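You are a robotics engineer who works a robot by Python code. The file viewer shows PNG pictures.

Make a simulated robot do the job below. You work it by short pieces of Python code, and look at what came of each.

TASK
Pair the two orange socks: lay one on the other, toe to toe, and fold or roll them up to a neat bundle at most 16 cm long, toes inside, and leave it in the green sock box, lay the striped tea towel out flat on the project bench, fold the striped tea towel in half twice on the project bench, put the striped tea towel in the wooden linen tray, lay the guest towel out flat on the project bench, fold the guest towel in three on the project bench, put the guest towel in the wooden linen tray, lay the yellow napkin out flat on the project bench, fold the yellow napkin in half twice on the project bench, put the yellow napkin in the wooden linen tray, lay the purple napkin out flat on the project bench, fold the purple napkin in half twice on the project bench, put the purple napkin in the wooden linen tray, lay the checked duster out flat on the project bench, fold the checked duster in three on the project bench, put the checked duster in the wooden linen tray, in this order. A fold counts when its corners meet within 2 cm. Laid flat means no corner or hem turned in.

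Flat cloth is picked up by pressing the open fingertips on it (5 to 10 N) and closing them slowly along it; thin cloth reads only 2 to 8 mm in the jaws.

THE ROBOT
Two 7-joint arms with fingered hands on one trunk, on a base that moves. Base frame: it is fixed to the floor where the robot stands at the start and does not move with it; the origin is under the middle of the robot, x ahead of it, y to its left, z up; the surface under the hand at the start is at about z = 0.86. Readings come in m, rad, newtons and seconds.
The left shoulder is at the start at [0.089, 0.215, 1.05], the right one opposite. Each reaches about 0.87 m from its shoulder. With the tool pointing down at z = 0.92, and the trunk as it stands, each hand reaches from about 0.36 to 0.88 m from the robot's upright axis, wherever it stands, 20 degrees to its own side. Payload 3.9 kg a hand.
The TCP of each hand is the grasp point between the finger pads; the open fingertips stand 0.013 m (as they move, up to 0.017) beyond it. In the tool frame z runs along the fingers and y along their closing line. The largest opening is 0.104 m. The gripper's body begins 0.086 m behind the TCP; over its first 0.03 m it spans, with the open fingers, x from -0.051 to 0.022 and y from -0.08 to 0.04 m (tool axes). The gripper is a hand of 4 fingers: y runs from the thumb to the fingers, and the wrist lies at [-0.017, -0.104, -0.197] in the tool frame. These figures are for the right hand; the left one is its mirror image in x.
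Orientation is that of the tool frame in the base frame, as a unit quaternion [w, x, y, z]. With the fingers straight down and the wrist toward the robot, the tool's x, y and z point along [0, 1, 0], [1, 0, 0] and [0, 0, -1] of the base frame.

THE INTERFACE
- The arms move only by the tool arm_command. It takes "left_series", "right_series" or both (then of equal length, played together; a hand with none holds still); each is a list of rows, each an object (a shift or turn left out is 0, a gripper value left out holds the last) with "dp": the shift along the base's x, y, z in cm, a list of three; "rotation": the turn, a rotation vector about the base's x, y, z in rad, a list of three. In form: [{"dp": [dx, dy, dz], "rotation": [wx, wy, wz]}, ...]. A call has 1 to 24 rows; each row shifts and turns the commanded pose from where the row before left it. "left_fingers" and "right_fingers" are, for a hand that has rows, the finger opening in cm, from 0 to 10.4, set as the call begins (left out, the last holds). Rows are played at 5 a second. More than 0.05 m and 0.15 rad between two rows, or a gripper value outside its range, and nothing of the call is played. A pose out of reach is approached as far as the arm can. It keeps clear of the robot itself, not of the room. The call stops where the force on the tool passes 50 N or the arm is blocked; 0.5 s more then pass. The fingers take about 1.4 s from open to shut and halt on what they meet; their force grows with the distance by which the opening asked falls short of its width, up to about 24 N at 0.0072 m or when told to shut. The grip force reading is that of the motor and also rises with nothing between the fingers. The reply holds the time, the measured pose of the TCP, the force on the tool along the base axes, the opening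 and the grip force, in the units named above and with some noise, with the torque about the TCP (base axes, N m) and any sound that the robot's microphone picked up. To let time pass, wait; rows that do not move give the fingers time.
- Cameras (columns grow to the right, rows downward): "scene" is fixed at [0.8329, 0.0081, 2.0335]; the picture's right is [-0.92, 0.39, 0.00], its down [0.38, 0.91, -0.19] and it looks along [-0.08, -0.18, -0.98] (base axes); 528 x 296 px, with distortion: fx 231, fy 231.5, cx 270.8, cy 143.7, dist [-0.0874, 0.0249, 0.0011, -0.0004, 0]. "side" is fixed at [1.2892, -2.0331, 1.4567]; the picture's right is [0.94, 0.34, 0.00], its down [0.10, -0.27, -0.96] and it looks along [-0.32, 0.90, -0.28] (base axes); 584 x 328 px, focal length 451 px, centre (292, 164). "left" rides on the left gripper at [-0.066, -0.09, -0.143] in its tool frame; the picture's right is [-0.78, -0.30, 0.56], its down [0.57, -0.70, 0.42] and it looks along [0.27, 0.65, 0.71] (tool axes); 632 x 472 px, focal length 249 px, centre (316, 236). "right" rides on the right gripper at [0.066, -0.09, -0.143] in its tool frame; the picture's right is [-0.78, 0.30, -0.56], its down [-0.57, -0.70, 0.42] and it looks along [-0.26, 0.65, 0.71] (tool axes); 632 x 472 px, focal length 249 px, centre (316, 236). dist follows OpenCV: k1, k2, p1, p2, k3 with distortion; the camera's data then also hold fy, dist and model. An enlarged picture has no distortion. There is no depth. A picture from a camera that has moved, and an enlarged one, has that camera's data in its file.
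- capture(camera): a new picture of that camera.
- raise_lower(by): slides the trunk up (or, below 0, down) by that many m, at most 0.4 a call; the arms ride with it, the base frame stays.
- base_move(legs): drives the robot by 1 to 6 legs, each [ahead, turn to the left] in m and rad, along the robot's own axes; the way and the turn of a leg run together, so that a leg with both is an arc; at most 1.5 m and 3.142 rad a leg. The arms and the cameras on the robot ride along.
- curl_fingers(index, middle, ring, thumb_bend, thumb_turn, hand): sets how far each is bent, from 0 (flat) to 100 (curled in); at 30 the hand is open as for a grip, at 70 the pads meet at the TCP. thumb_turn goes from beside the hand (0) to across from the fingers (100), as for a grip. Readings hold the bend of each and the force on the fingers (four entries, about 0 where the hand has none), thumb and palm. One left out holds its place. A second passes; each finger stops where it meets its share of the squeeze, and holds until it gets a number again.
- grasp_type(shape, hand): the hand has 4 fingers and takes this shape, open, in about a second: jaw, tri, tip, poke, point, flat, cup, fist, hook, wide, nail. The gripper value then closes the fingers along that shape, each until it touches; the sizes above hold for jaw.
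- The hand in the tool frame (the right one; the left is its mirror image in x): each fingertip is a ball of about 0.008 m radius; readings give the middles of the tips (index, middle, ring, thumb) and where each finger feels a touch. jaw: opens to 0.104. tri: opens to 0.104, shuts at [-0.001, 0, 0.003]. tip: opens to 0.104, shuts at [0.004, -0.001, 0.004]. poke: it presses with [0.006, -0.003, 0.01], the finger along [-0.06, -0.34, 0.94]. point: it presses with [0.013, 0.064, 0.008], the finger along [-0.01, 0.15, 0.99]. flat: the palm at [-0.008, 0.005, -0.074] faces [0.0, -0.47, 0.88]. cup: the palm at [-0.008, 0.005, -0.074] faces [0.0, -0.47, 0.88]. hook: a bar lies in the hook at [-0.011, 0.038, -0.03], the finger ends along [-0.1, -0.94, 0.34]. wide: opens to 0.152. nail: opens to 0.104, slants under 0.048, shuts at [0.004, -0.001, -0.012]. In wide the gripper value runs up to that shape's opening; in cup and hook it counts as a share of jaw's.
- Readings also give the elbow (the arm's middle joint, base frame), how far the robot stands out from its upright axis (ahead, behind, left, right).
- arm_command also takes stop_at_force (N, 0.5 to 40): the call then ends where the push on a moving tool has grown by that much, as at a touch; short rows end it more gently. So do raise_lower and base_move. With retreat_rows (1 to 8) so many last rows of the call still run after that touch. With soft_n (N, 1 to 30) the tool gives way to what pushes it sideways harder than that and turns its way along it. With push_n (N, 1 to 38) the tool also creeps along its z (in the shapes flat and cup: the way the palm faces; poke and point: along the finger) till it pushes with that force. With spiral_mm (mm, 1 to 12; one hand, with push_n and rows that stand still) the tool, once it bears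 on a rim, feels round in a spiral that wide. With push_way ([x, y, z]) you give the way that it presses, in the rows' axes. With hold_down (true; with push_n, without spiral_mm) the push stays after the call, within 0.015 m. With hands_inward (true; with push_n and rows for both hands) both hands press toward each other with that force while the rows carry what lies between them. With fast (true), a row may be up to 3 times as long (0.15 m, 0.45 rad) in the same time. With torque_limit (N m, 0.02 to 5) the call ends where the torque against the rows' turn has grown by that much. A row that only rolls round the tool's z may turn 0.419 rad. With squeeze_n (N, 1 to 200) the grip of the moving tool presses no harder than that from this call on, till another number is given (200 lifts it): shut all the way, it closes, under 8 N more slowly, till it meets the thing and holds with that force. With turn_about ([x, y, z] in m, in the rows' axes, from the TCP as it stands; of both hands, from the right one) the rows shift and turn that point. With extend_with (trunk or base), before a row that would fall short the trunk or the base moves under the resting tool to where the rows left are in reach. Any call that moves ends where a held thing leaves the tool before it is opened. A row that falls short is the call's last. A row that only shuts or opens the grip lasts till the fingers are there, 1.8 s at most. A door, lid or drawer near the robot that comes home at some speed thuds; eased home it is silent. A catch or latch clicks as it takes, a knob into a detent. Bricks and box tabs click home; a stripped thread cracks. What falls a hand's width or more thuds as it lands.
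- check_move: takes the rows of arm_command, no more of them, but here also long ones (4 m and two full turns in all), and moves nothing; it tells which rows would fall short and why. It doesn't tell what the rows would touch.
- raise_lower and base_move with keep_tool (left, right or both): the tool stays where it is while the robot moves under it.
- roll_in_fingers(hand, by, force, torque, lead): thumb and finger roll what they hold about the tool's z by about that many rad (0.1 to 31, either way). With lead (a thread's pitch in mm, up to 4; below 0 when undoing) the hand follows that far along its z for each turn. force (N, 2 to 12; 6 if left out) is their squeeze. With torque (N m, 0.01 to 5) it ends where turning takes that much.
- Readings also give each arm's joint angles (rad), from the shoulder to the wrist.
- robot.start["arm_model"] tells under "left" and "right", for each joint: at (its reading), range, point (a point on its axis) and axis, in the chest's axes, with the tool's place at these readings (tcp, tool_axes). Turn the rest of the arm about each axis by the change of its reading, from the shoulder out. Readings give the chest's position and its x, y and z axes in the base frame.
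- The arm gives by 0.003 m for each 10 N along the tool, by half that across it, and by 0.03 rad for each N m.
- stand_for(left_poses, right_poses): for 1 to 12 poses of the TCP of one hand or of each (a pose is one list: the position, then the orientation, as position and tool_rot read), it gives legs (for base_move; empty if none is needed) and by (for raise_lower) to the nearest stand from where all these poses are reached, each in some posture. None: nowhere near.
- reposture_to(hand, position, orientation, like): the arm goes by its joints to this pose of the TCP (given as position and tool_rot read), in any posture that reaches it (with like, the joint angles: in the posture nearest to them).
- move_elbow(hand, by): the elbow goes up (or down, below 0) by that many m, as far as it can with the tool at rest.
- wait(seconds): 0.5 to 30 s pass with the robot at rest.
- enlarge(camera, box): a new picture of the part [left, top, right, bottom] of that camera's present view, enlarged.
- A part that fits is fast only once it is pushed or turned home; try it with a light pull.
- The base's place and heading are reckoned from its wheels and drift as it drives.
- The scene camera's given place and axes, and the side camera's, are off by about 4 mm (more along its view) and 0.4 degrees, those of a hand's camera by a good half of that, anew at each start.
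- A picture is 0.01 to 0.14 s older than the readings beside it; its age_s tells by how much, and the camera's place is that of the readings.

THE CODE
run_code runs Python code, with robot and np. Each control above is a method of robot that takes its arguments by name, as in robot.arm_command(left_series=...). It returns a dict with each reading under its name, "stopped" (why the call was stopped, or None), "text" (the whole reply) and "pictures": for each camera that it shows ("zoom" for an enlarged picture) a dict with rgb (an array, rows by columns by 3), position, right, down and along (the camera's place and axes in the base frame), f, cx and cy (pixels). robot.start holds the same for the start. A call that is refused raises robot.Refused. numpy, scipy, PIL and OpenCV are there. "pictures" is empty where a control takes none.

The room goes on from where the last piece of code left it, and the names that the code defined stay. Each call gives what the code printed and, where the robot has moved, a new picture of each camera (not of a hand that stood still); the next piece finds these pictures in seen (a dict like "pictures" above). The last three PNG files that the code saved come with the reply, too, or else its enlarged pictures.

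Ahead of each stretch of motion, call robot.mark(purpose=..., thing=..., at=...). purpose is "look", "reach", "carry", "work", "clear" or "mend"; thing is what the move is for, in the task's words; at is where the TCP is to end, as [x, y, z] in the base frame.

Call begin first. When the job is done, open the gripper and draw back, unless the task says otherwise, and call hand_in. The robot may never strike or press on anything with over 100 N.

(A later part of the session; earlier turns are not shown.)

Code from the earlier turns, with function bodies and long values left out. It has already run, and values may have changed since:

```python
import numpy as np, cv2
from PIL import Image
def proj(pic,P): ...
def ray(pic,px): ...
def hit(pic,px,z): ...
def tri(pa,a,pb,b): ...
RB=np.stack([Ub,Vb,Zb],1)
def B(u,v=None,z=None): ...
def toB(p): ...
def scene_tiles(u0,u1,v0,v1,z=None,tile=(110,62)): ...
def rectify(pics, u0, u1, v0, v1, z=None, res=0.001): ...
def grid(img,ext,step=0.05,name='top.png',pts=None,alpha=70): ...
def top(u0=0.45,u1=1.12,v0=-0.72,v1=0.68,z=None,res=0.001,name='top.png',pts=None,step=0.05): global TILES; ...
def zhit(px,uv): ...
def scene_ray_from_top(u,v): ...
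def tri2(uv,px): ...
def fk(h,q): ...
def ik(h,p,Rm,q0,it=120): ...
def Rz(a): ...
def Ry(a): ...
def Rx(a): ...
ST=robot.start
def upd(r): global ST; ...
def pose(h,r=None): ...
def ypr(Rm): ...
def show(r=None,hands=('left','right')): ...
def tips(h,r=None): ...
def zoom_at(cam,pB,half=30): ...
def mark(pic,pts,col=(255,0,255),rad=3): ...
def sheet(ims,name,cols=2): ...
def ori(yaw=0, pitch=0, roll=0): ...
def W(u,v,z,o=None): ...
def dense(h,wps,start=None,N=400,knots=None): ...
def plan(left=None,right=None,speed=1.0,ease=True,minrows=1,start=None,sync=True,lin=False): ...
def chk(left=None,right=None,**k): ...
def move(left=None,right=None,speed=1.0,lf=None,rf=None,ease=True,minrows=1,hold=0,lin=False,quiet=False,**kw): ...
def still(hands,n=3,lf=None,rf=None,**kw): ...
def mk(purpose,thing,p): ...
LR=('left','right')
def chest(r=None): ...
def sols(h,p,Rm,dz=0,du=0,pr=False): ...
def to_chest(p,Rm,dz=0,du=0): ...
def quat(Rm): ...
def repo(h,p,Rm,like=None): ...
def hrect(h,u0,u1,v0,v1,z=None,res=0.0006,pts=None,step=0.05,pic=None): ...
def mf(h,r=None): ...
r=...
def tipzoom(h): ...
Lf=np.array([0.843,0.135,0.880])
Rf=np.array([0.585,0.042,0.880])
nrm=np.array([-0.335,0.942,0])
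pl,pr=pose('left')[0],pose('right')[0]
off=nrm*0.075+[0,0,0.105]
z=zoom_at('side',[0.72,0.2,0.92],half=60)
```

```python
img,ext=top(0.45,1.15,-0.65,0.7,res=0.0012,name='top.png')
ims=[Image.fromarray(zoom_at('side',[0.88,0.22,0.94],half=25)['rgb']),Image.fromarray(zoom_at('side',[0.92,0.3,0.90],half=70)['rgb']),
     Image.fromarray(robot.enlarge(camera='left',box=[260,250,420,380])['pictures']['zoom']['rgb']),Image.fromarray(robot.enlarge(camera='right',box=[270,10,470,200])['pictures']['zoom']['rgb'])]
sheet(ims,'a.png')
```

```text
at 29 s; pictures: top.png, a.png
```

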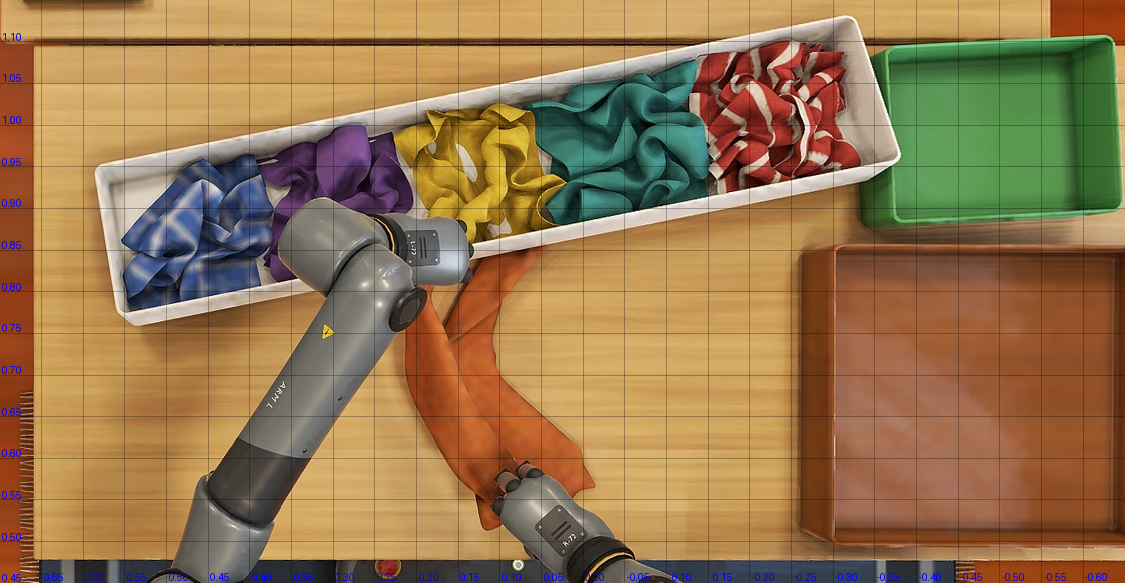

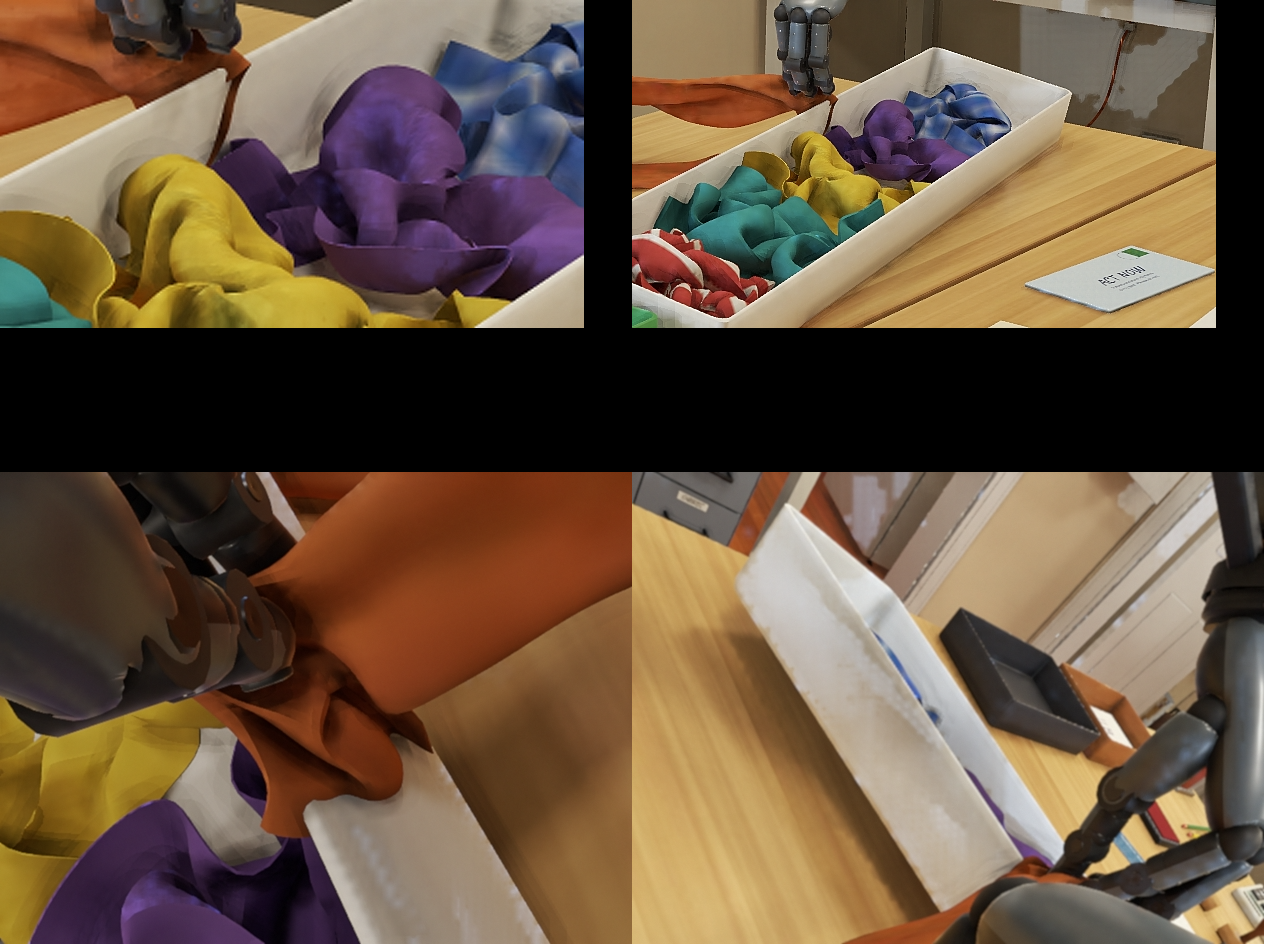

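```python
Lw=[W(0.86,0.262,0.982),W(0.898,0.318,0.982)]; Rw=[W(0.604,0.168,0.98),W(0.642,0.224,0.98)]
c=chk(Lw,Rw)
if 'every row is in reach' in c['text']:
    mk('mend','white bin, dragged by the caught sock',Lw[-1][0])
    move(Lw,Rw,speed=0.22,hold=3); show(); print(mf('left'))
    img,ext=top(0.45,1.15,-0.65,0.7,res=0.0012,name='top.png',pts=[(0.92,-0.27),(1.107,-0.27),(0.92,0.657),(1.107,0.657)])
    ims=[Image.fromarray(zoom_at('side',[0.92,0.33,0.94],half=25)['rgb']),Image.fromarray(robot.enlarge(camera='left',box=[260,250,420,380])['pictures']['zoom']['rgb'])]
    sheet(ims,'a.png')
```

```text
4 rows: left hand would fall short: row 3, 4 (row 3: the arm is stretched; short by 0.005 m and 0.0 rad; no clear posture reaches the last pose from here; it does with the base 0.1 m ahead and 0.0 to the left; it does with the tool turned by [0.244, -0.471, 0.0] rad about the base axes; with extend_with the robot looks for a place from which the rows are in reach)
left fingertips at the last pose, as now bent (base frame): [[0.942, -0.057, 0.976], [0.959, -0.064, 0.977], [0.978, -0.063, 0.981], [0.955, -0.046, 0.977]]
right fingertips at the last pose, as now bent (base frame): [[0.682, -0.032, 0.976], [0.687, -0.05, 0.976], [0.689, -0.068, 0.981], [0.67, -0.045, 0.977]]
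at 29 s; pictures: scene, side
```

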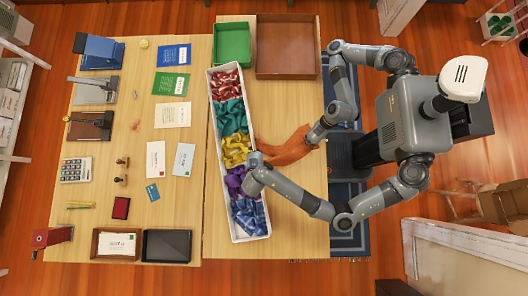

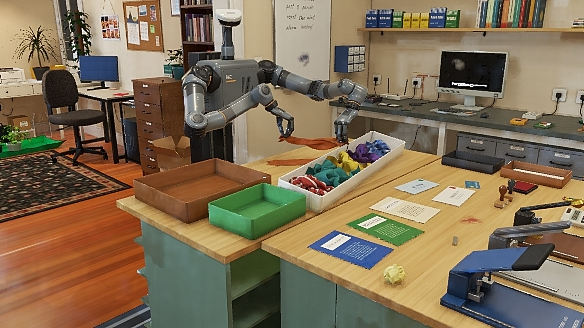

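```python
Lw=[W(0.86,0.262,0.982,ori(-82,0,5)),W(0.898,0.318,0.982,ori(-78,0,10))]
c=chk(Lw,Rw)
if 'every row is in reach' in c['text']:
    mk('mend','white bin, dragged by the caught sock',Lw[-1][0])
    move(Lw,Rw,speed=0.22,hold=3); show(); print(mf('left'))
    img,ext=top(0.45,1.15,-0.65,0.7,res=0.0012,name='top.png',pts=[(0.92,-0.27),(1.107,-0.27),(0.92,0.657),(1.107,0.657)])
    ims=[Image.fromarray(zoom_at('side',[0.92,0.33,0.94],half=25)['rgb']),Image.fromarray(robot.enlarge(camera='left',box=[260,250,420,380])['pictures']['zoom']['rgb'])]
    sheet(ims,'a.png')
```

```text
4 rows: every row is in reach
left fingertips at the last pose, as now bent (base frame): [[0.943, -0.058, 0.975], [0.96, -0.063, 0.979], [0.978, -0.06, 0.986], [0.954, -0.045, 0.978]]
right fingertips at the last pose, as now bent (base frame): [[0.682, -0.032, 0.976], [0.687, -0.05, 0.976], [0.689, -0.068, 0.981], [0.67, -0.045, 0.977]]
t 32.6 stopped None
 left  p [0.8976 0.3173 0.9808] ypr [-77.7  -0.1  10.1] F [-0.7 -0.6 -4.4] open 0.0003 gf 14.1 ff [0.0, 0.0, 0.0, 0.0, 0.0, 0.0] elb [0.51 0.43 1.16]
 right p [0.6415 0.2234 0.9823] ypr [42.1  0.2 -0.1] F [ 0.9 -0.2  0.1] open 0.0 gf 13.7 ff [0.1, 0.0, 0.0, 0.0, 0.0, 0.0] elb [ 0.5  -0.19  1.08]
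[-0.8 -1.  -4.6]
at 35 s; pictures: scene, right, left, side, top.png, a.png
```

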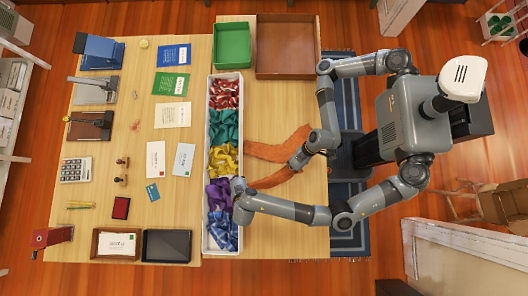

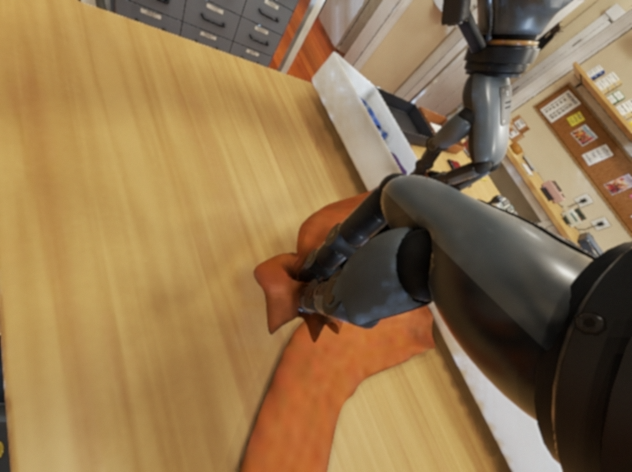

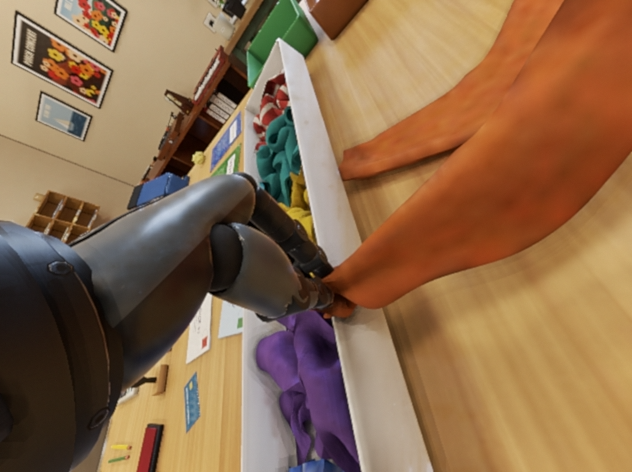

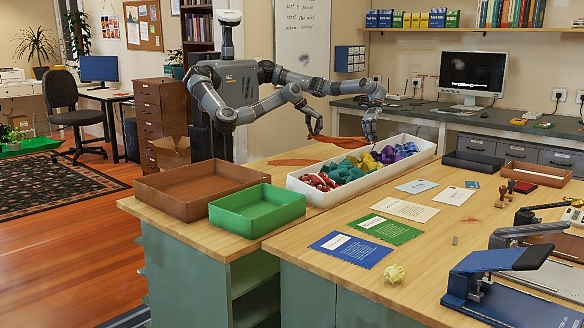

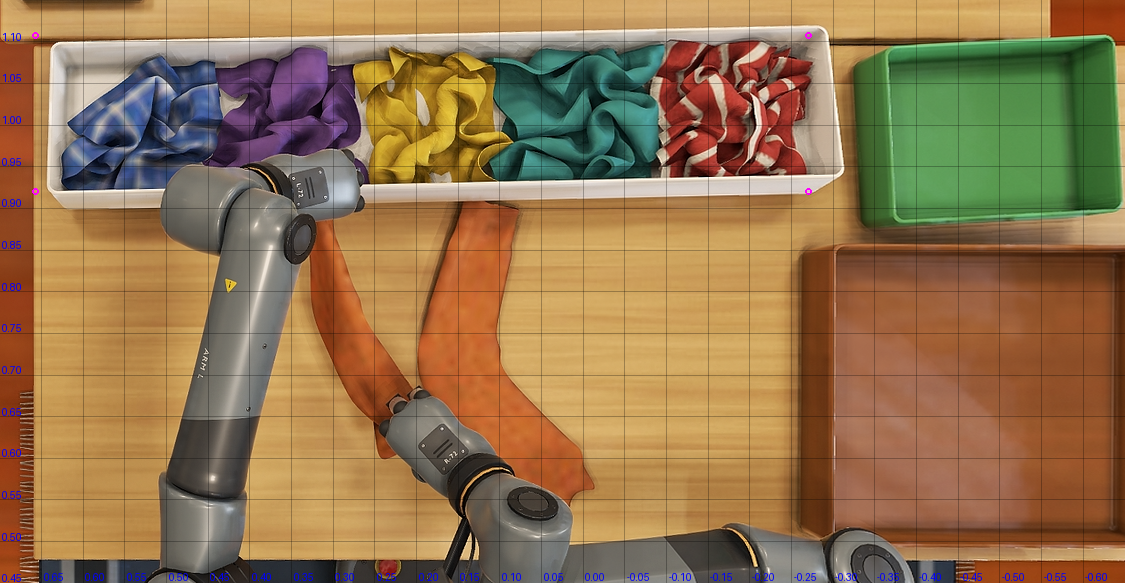

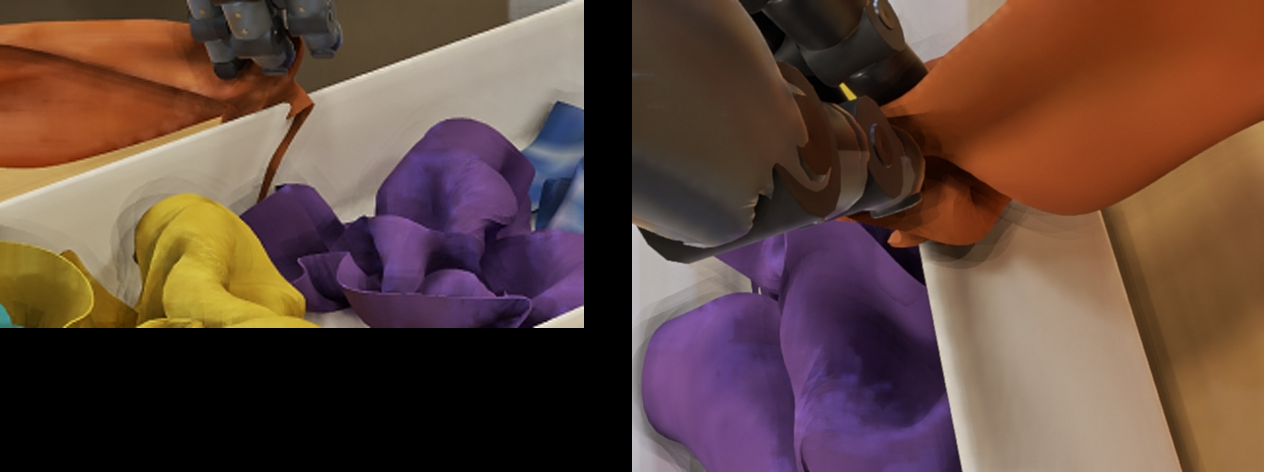

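```python
mk('mend','white bin, set back down',[0.85,0.34,0.89])
move([W(0.895,0.343,0.981),W(0.893,0.343,0.957)],[W(0.639,0.249,0.98),W(0.636,0.249,0.957)],speed=0.18,hold=3); show(); print(mf('left'))
move([W(0.872,0.343,0.951),W(0.855,0.343,0.943)],[W(0.615,0.249,0.951),W(0.598,0.249,0.943)],speed=0.18,hold=3); show(); print(mf('left'))
img,ext=top(0.45,1.15,-0.65,0.7,res=0.0012,name='top.png',pts=[(0.92,-0.27),(1.107,-0.27),(0.92,0.657),(1.107,0.657)])
ims=[Image.fromarray(zoom_at('side',[0.90,0.33,0.92],half=25)['rgb']),Image.fromarray(robot.enlarge(camera='left',box=[240,230,430,390])['pictures']['zoom']['rgb'])]
sheet(ims,'a.png')
```

```text
t 38.0 stopped None
 left  p [0.8919 0.3417 0.9569] ypr [-77.7  -0.1  10.1] F [-0.2  0.4 -4.5] open 0.0003 gf 14.1 ff [0.0, 0.0, 0.1, 0.0, 0.1, 0.0] elb [0.5  0.43 1.15]
 right p [0.6354 0.2502 0.9554] ypr [42.1  0.2 -0.1] F [ 0.9  0.7 -0.5] open 0.0 gf 14.8 ff [0.0, 0.0, 0.0, 0.0, 0.0, 0.0] elb [ 0.5  -0.17  1.07]
[-0.5 -0.4 -5. ]
t 39.7 stopped None
 left  p [0.8558 0.3451 0.9427] ypr [-77.7  -0.1  10.1] F [ 0.7  0.3 -2. ] open 0.0003 gf 14.3 ff [0.1, 0.0, 0.0, 0.0, 0.0, 0.0] elb [0.46 0.47 1.13]
 right p [0.5985 0.2478 0.9436] ypr [42.1  0.2 -0.1] F [0.9 0.7 0.6] open 0.0 gf 14.5 ff [0.0, 0.0, 0.0, 0.1, 0.0, 0.1] elb [ 0.49 -0.17  1.06]
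[ 0.5 -0.8 -3.2]
at 40 s; pictures: scene, right, left, side, top.png, a.png
```

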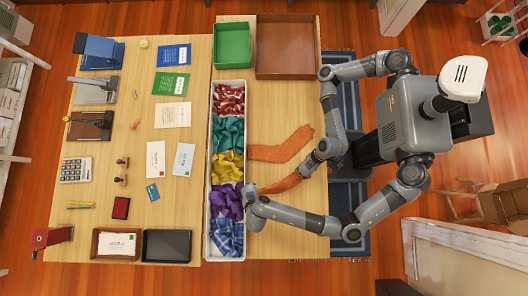

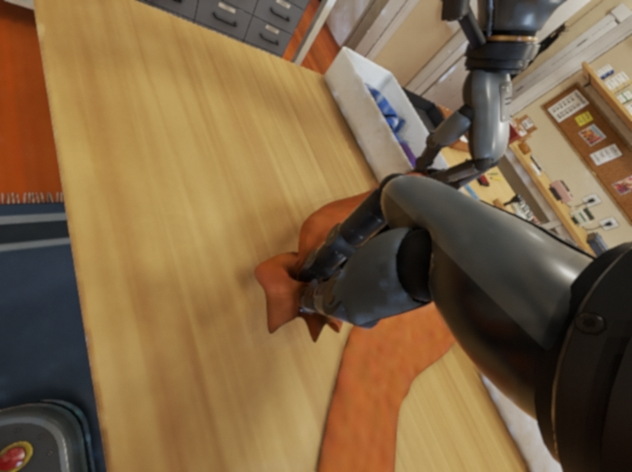

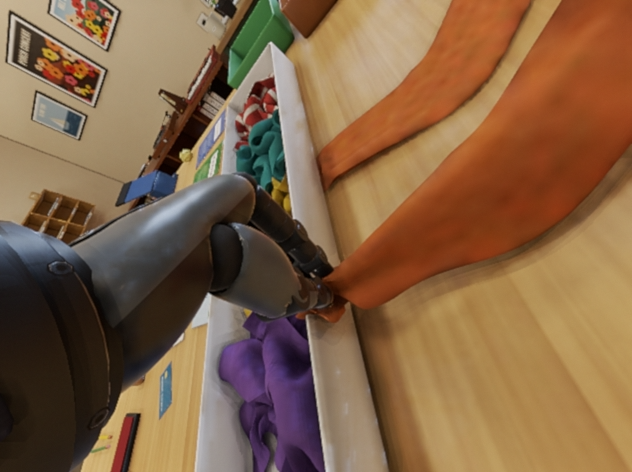

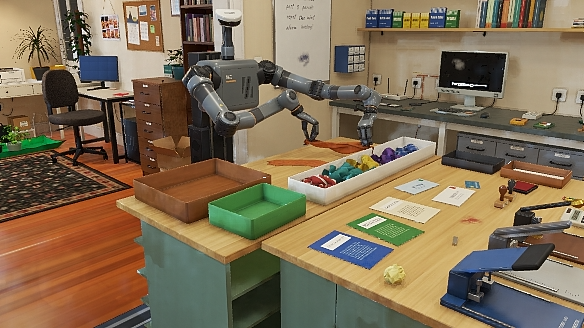

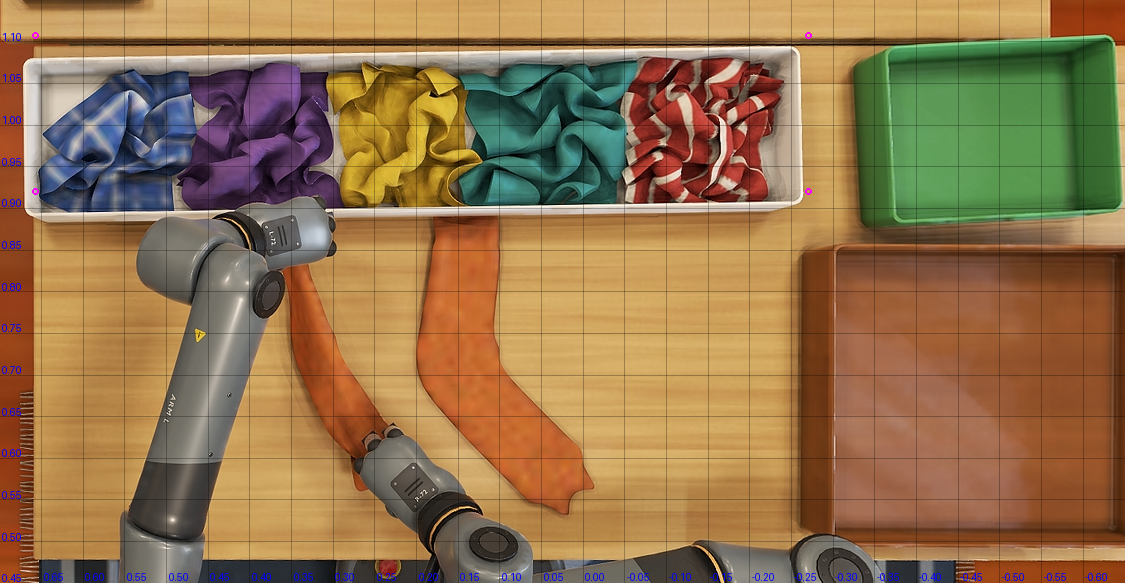

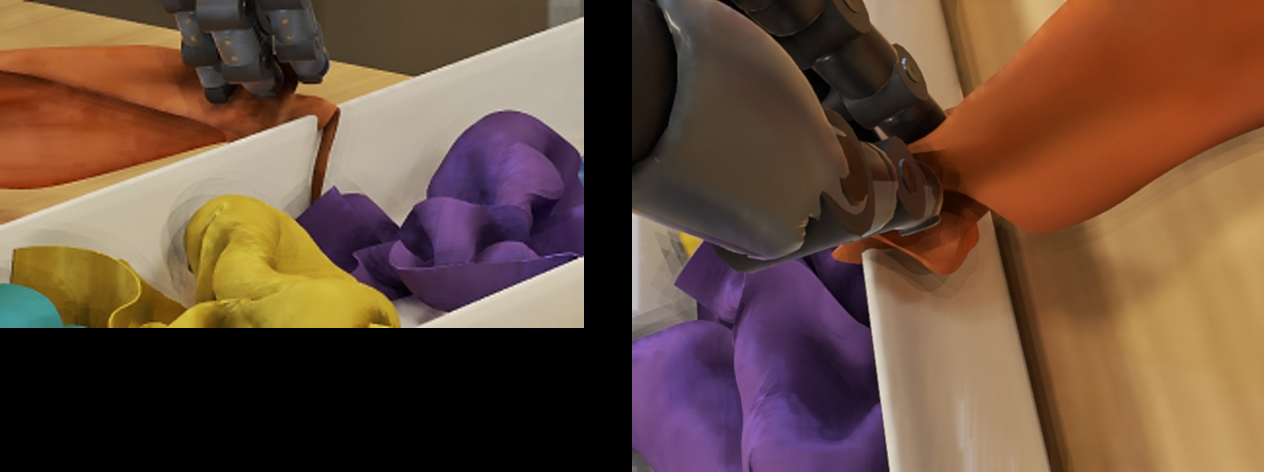

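```python
mk('mend','orange sock toe, laid down to free the right hand',[0.607,0.253,0.878])
move(None,[W(0.607,0.253,0.879)],speed=0.4)
still(['right'],4,push_n=2)
still(['right'],5,rf=4.2,push_n=2); show()
oW=ori(0,14)
Rw=[W(0.61,0.25,0.92),W(0.72,0.19,1.0,ori(18,6)),W(0.885,0.205,0.985,oW)]
c=chk(None,Rw+[W(0.894,0.205,0.922)])
if 'every row is in reach' in c['text']:
    mk('mend','white bin, near wall',[0.894,0.205,0.922])
    move(None,Rw,speed=0.6); show(); print(mf('left'))
sheet([hrect('right',0.8,1.0,0.05,0.42,z=0.933,pts=[(0.894,0.205)],res=0.0006),hrect('left',0.8,1.0,0.05,0.42,z=0.933,pts=[(0.894,0.205)],res=0.0006)],'a.png')
img,ext=top(0.45,1.0,-0.1,0.55,res=0.001,name='top.png')
```

```text
t 44.1 stopped None
 left  p [0.8558 0.3449 0.9429] ypr [-77.7  -0.1  10.1] F [ 1.2 -0.3 -3.3] open 0.0003 gf 14.0 ff [0.1, 0.0, 0.0, 0.0, 0.0, 0.1] elb [0.46 0.47 1.13]
 right p [0.6049 0.2547 0.8748] ypr [42.1  0.1 -0.1] F [ 0.6 -0.3  2. ] open 0.0421 gf 0.1 ff [0.0, 0.0, 0.0, 0.1, 0.0, 0.1] elb [ 0.47 -0.17  1.04]
13 rows: every row is in reach
right fingertips at the last pose, as now bent (base frame): [[0.935, -0.16, 0.923], [0.927, -0.179, 0.923], [0.918, -0.198, 0.926], [0.878, -0.146, 0.91]]
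t 47.6 stopped None
 left  p [0.8559 0.3449 0.9429] ypr [-77.7  -0.1  10.1] F [ 1.2  0.3 -2.9] open 0.0003 gf 14.0 ff [0.1, 0.0, 0.0, 0.0, 0.1, 0.0] elb [0.46 0.47 1.13]
 right p [0.8873 0.2041 0.9831] ypr [ -0.3 -14.   -0. ] F [ 0.2 -0.5  0.7] open 0.042 gf 0.0 ff [0.0, 0.1, 0.1, 0.0, 0.1, 0.0] elb [ 0.52 -0.08  1.12]
[ 1.2  0.3 -2.9]
at 48 s; pictures: scene, right, side, a.png, top.png
```

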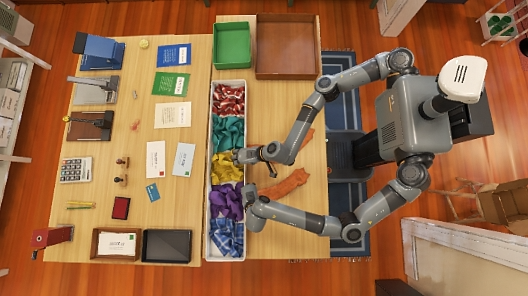

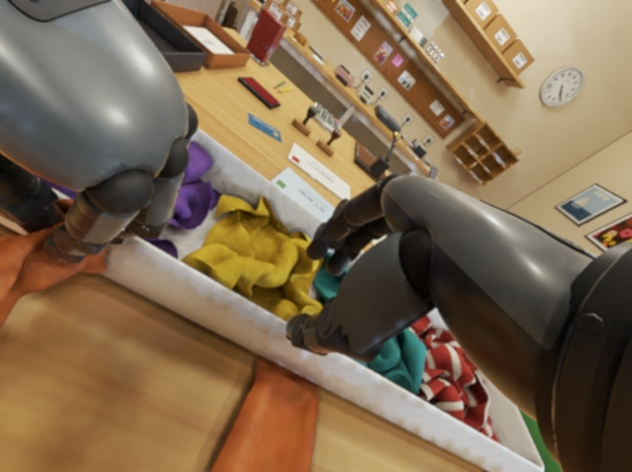

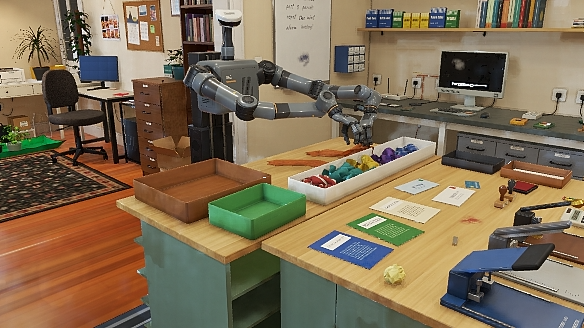

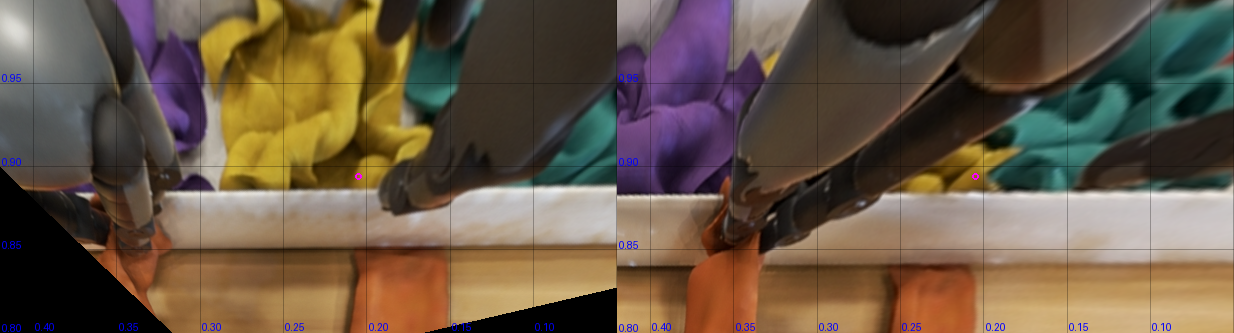

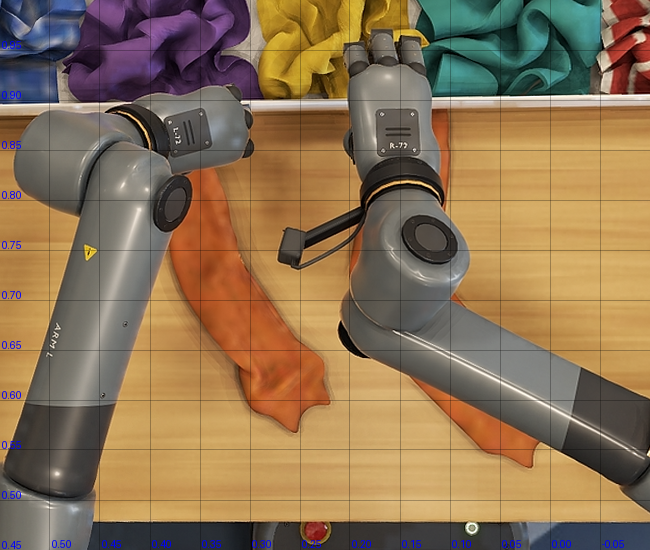

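```python
mk('mend','white bin, near wall',[0.886,0.21,0.92])
move(None,[W(0.886,0.21,0.92,ori(0,10))],speed=0.4,rf=2.6); show(hands=['right'])
still(['right'],6,rf=0,squeeze_n=22); show(); print(mf('left'),mf('right'))
mk('mend','orange sock, cuff caught in the bin',[0.85,0.345,0.99])
for z in (0.958,0.973):
    move([W(0.853,0.345,z)],None,speed=0.15,hold=2,squeeze_n=24); print(z,np.round(pose('left')[0],3),mf('left'),np.round(toB(ST['right_ft_force']),1),ST['right_opening'])
ims=[Image.fromarray(zoom_at('side',[0.89,0.33,0.92],half=30)['rgb']),Image.fromarray(robot.enlarge(camera='right',box=[0,200,200,360])['pictures']['zoom']['rgb'])]
sheet(ims,'a.png')
```

```text
t 48.8 stopped None
 right p [0.8852 0.2107 0.9188] ypr [ -0.1 -10.1   0.3] F [-0.6 -0.2  0.1] open 0.0259 gf 0.1 ff [0.0, 0.0, 0.0, 0.0, 0.0, 0.0] elb [ 0.51 -0.06  1.11]
t 51.3 stopped None
 left  p [0.8557 0.3453 0.943 ] ypr [-77.7  -0.1  10.1] F [ 0.9  0.  -2.6] open 0.0003 gf 14.1 ff [0.1, 0.0, 0.0, 0.0, 0.1, 0.1] elb [0.46 0.47 1.13]
 right p [0.8848 0.2109 0.9187] ypr [ -0.1 -10.1   0.3] F [-0.2  0.6 -0.3] open 0.0005 gf 21.8 ff [12.6, 4.8, 1.7, 0.0, 20.0, 0.1] elb [ 0.51 -0.06  1.11]
[ 1.  -0.4 -2.6] [-0.3 -0.1  0. ]
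0.958 [0.854 0.346 0.956] [ 2.5 -1.1 -8.7] [-3.3 -0.4  5.3] 0.0005
0.973 [0.852 0.344 0.976] [ 0.7  0.3 -4.2] [-1.  -0.5 -0.6] 0.0009
at 54 s; pictures: scene, right, left, side, a.png
```

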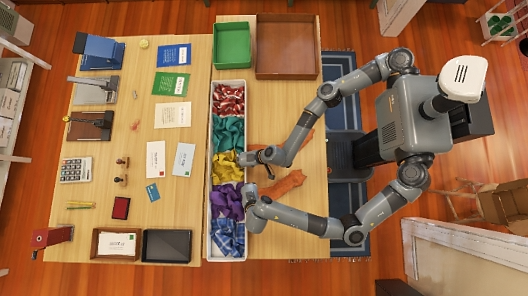

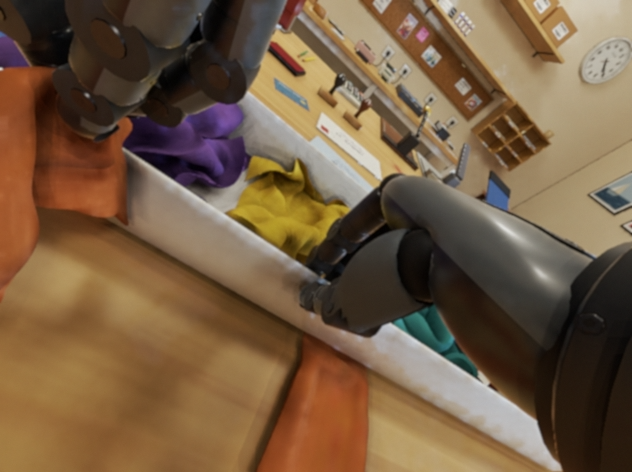

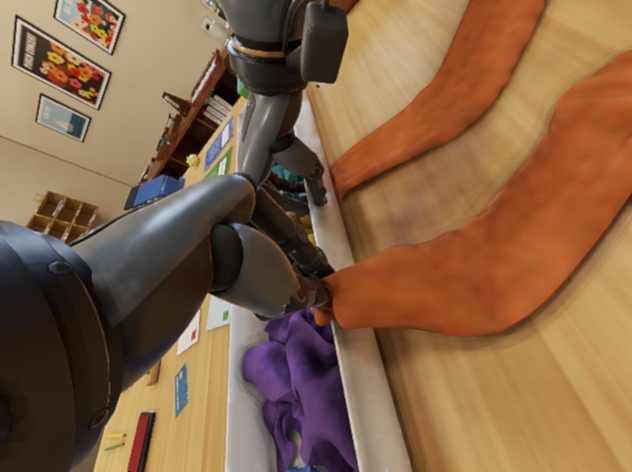

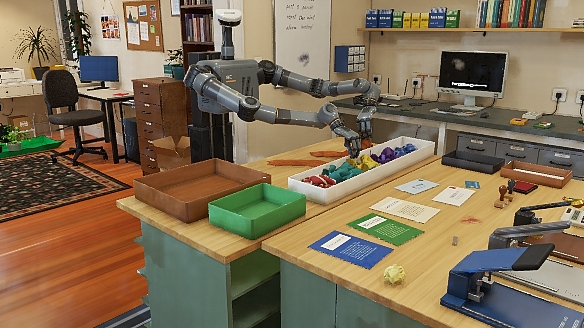

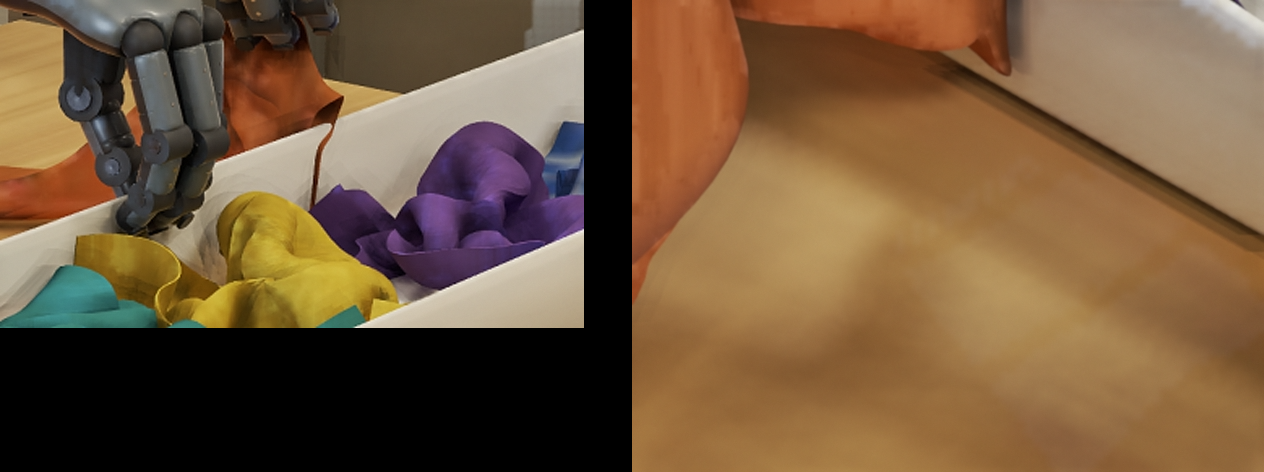

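```python
ims=[Image.fromarray(zoom_at('side',[0.885,0.335,0.915],half=16)['rgb']),Image.fromarray(robot.enlarge(camera='right',box=[20,90,200,250])['pictures']['zoom']['rgb']),
 Image.fromarray(robot.enlarge(camera='left',box=[270,270,410,380])['pictures']['zoom']['rgb']),Image.fromarray(zoom_at('scene',[0.9,0.335,0.9],half=24)['rgb'])]
sheet(ims,'a.png'); show(); print(ST['left_fingertips'])
```

```text
t 53.6 stopped None
 left  p [0.8524 0.3437 0.9762] ypr [-77.9  -0.2  10.2] F [-1.1 -0.1 -3.7] open 0.0003 gf 24.1 ff [0.0, 0.1, 0.1, 0.0, 0.1, 0.1] elb [0.46 0.48 1.14]
 right p [0.8862 0.2114 0.9198] ypr [  0.  -10.2   0.2] F [-1.  -0.5 -0.6] open 0.0009 gf 21.6 ff [12.9, 4.8, 2.2, 0.0, 21.0, 0.0] elb [ 0.51 -0.06  1.11]
[[-0.0073, 0.0044, 0.0038], [0.0113, 0.007, 0.0052], [0.0291, 0.0008, 0.0002], [0.0041, -0.007, 0.0029]]
at 54 s; pictures: a.png
```

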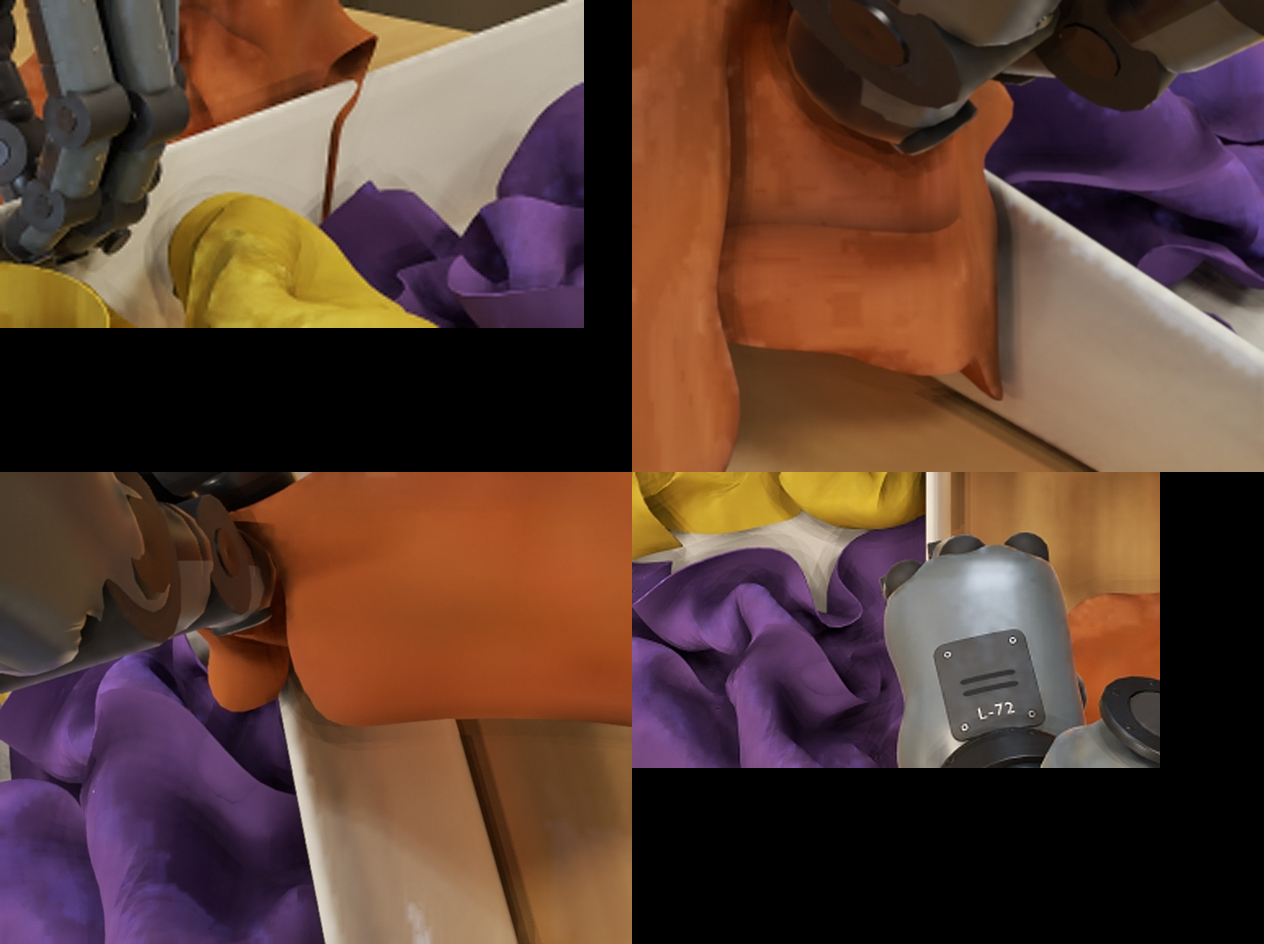

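```python
p=pose('left')[0].copy()
for i in range(6):
    p=p+[-0.004,0,0.009]
    move([(p.copy(),None)],None,speed=0.2,hold=2)
    f=mf('left'); print(i,np.round(pose('left')[0],3),f,np.round(toB(ST['right_ft_force']),1),ST['left_opening'])
    if np.linalg.norm(f)<1.3 or np.linalg.norm(f)>16: break
ims=[Image.fromarray(zoom_at('side',[0.88,0.33,0.94],half=35)['rgb']),Image.fromarray(robot.enlarge(camera='right',box=[0,0,300,260])['pictures']['zoom']['rgb'])]
sheet(ims,'a.png')
```

```text
0 [0.849 0.345 0.983] [ 1.6 -0.9 -7.1] [-1.3  0.3  2.6] 0.0003
1 [0.844 0.342 0.993] [  2.6  -0.8 -10.7] [-3.  -0.7  6.7] 0.0003
2 [0.841 0.345 1.002] [  3.5  -1.  -16.2] [-4.1 -1.2 12.2] 0.0003
at 57 s; pictures: scene, right, left, side, a.png
```

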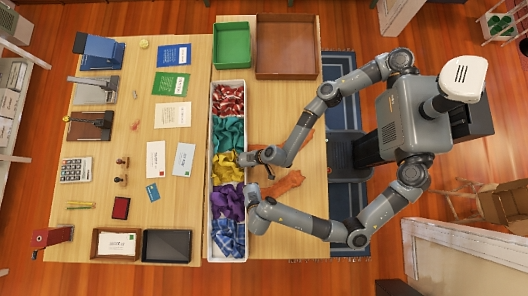

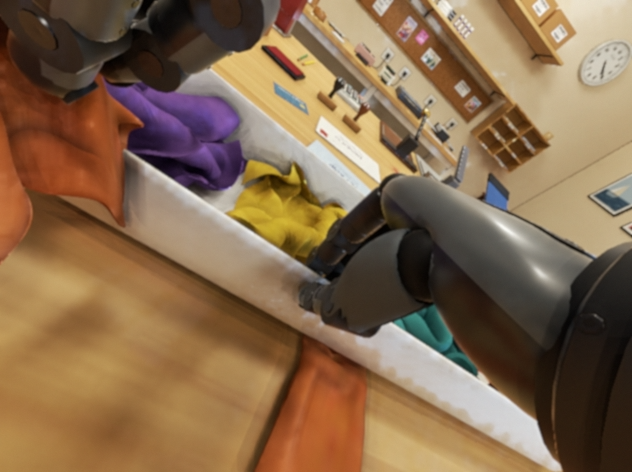

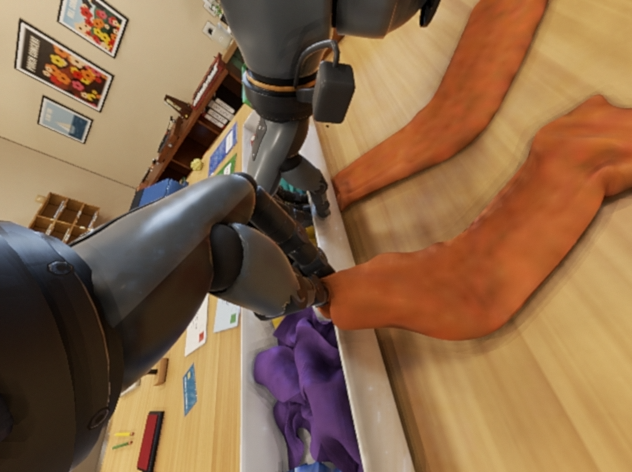

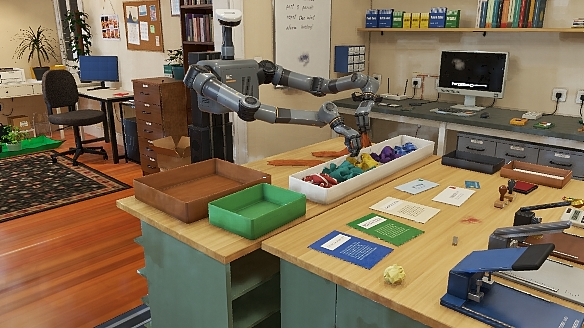

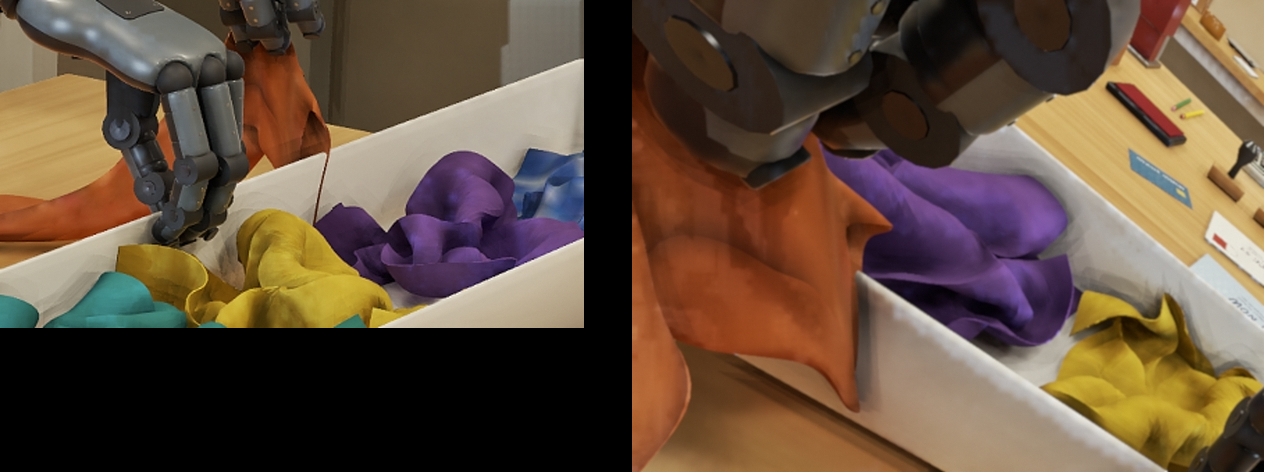

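```python
pic=robot.capture(camera='right')['pictures']['right']
d=RB.T@ray(pic,(122,225)); c=toB(pic['position']); t=(0.884-c[0])/d[0]; print('spike tip',np.round(c+t*d,3))
mk('mend','white bin, back to its place',[0.908,0.203,0.919])
move([W(0.85,0.342,0.955)],None,speed=0.3,hold=1); print(mf('left'),np.round(toB(ST['left_ft_force']),1))
Lw=[W(0.852,0.342,0.958),W(0.868,0.335,0.958),W(0.868,0.335,0.950)]; Rw=[W(0.888,0.211,0.925),W(0.908,0.204,0.925),W(0.908,0.204,0.918)]
c=chk(Lw,Rw)
if 'every row is in reach' in c['text']:
    move(Lw,Rw,speed=0.15,minrows=6,hold=2); show(); print(mf('left'),mf('right'))
img,ext=top(0.45,1.15,-0.65,0.7,res=0.0012,name='top.png',pts=[(0.92,-0.27),(1.107,-0.27),(0.92,0.657),(1.107,0.657)])
ims=[Image.fromarray(zoom_at('side',[0.9,0.33,0.92],half=30)['rgb']),Image.fromarray(robot.enlarge(camera='right',box=[0,140,400,440])['pictures']['zoom']['rgb'])]
sheet(ims,'a.png')
```

```text
spike tip [0.884 0.345 0.871]
SHORT left 0.0073 []
[-0.2  0.4 -0.4] [-0.2  0.4 -0.4]
1 rows: every row is in reach
left fingertips at the last pose, as now bent (base frame): [[0.922, -0.031, 0.941], [0.94, -0.038, 0.944], [0.957, -0.034, 0.953], [0.935, -0.023, 0.945]]
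right fingertips at the last pose, as now bent (base frame): [[0.924, -0.161, 0.917], [0.919, -0.178, 0.918], [0.912, -0.196, 0.921], [0.909, -0.161, 0.916]]
t 63.8 stopped None
 left  p [0.8679 0.3341 0.9495] ypr [-78.   -0.1  10.3] F [-0.   0.1 -0.2] open 0.0003 gf 24.4 ff [0.0, 0.0, 0.1, 0.0, 0.1, 0.1] elb [0.48 0.46 1.14]
 right p [0.9062 0.2024 0.9203] ypr [  0.  -10.1   0.2] F [-1.4  0.5 -4. ] open 0.0 gf 22.2 ff [12.1, 3.5, 2.1, 0.1, 18.6, 0.0] elb [ 0.51 -0.05  1.13]
[ 0.   0.  -0.3] [-1.4 -0.2 -4.3]
at 64 s; pictures: scene, right, left, side, top.png, a.png
```

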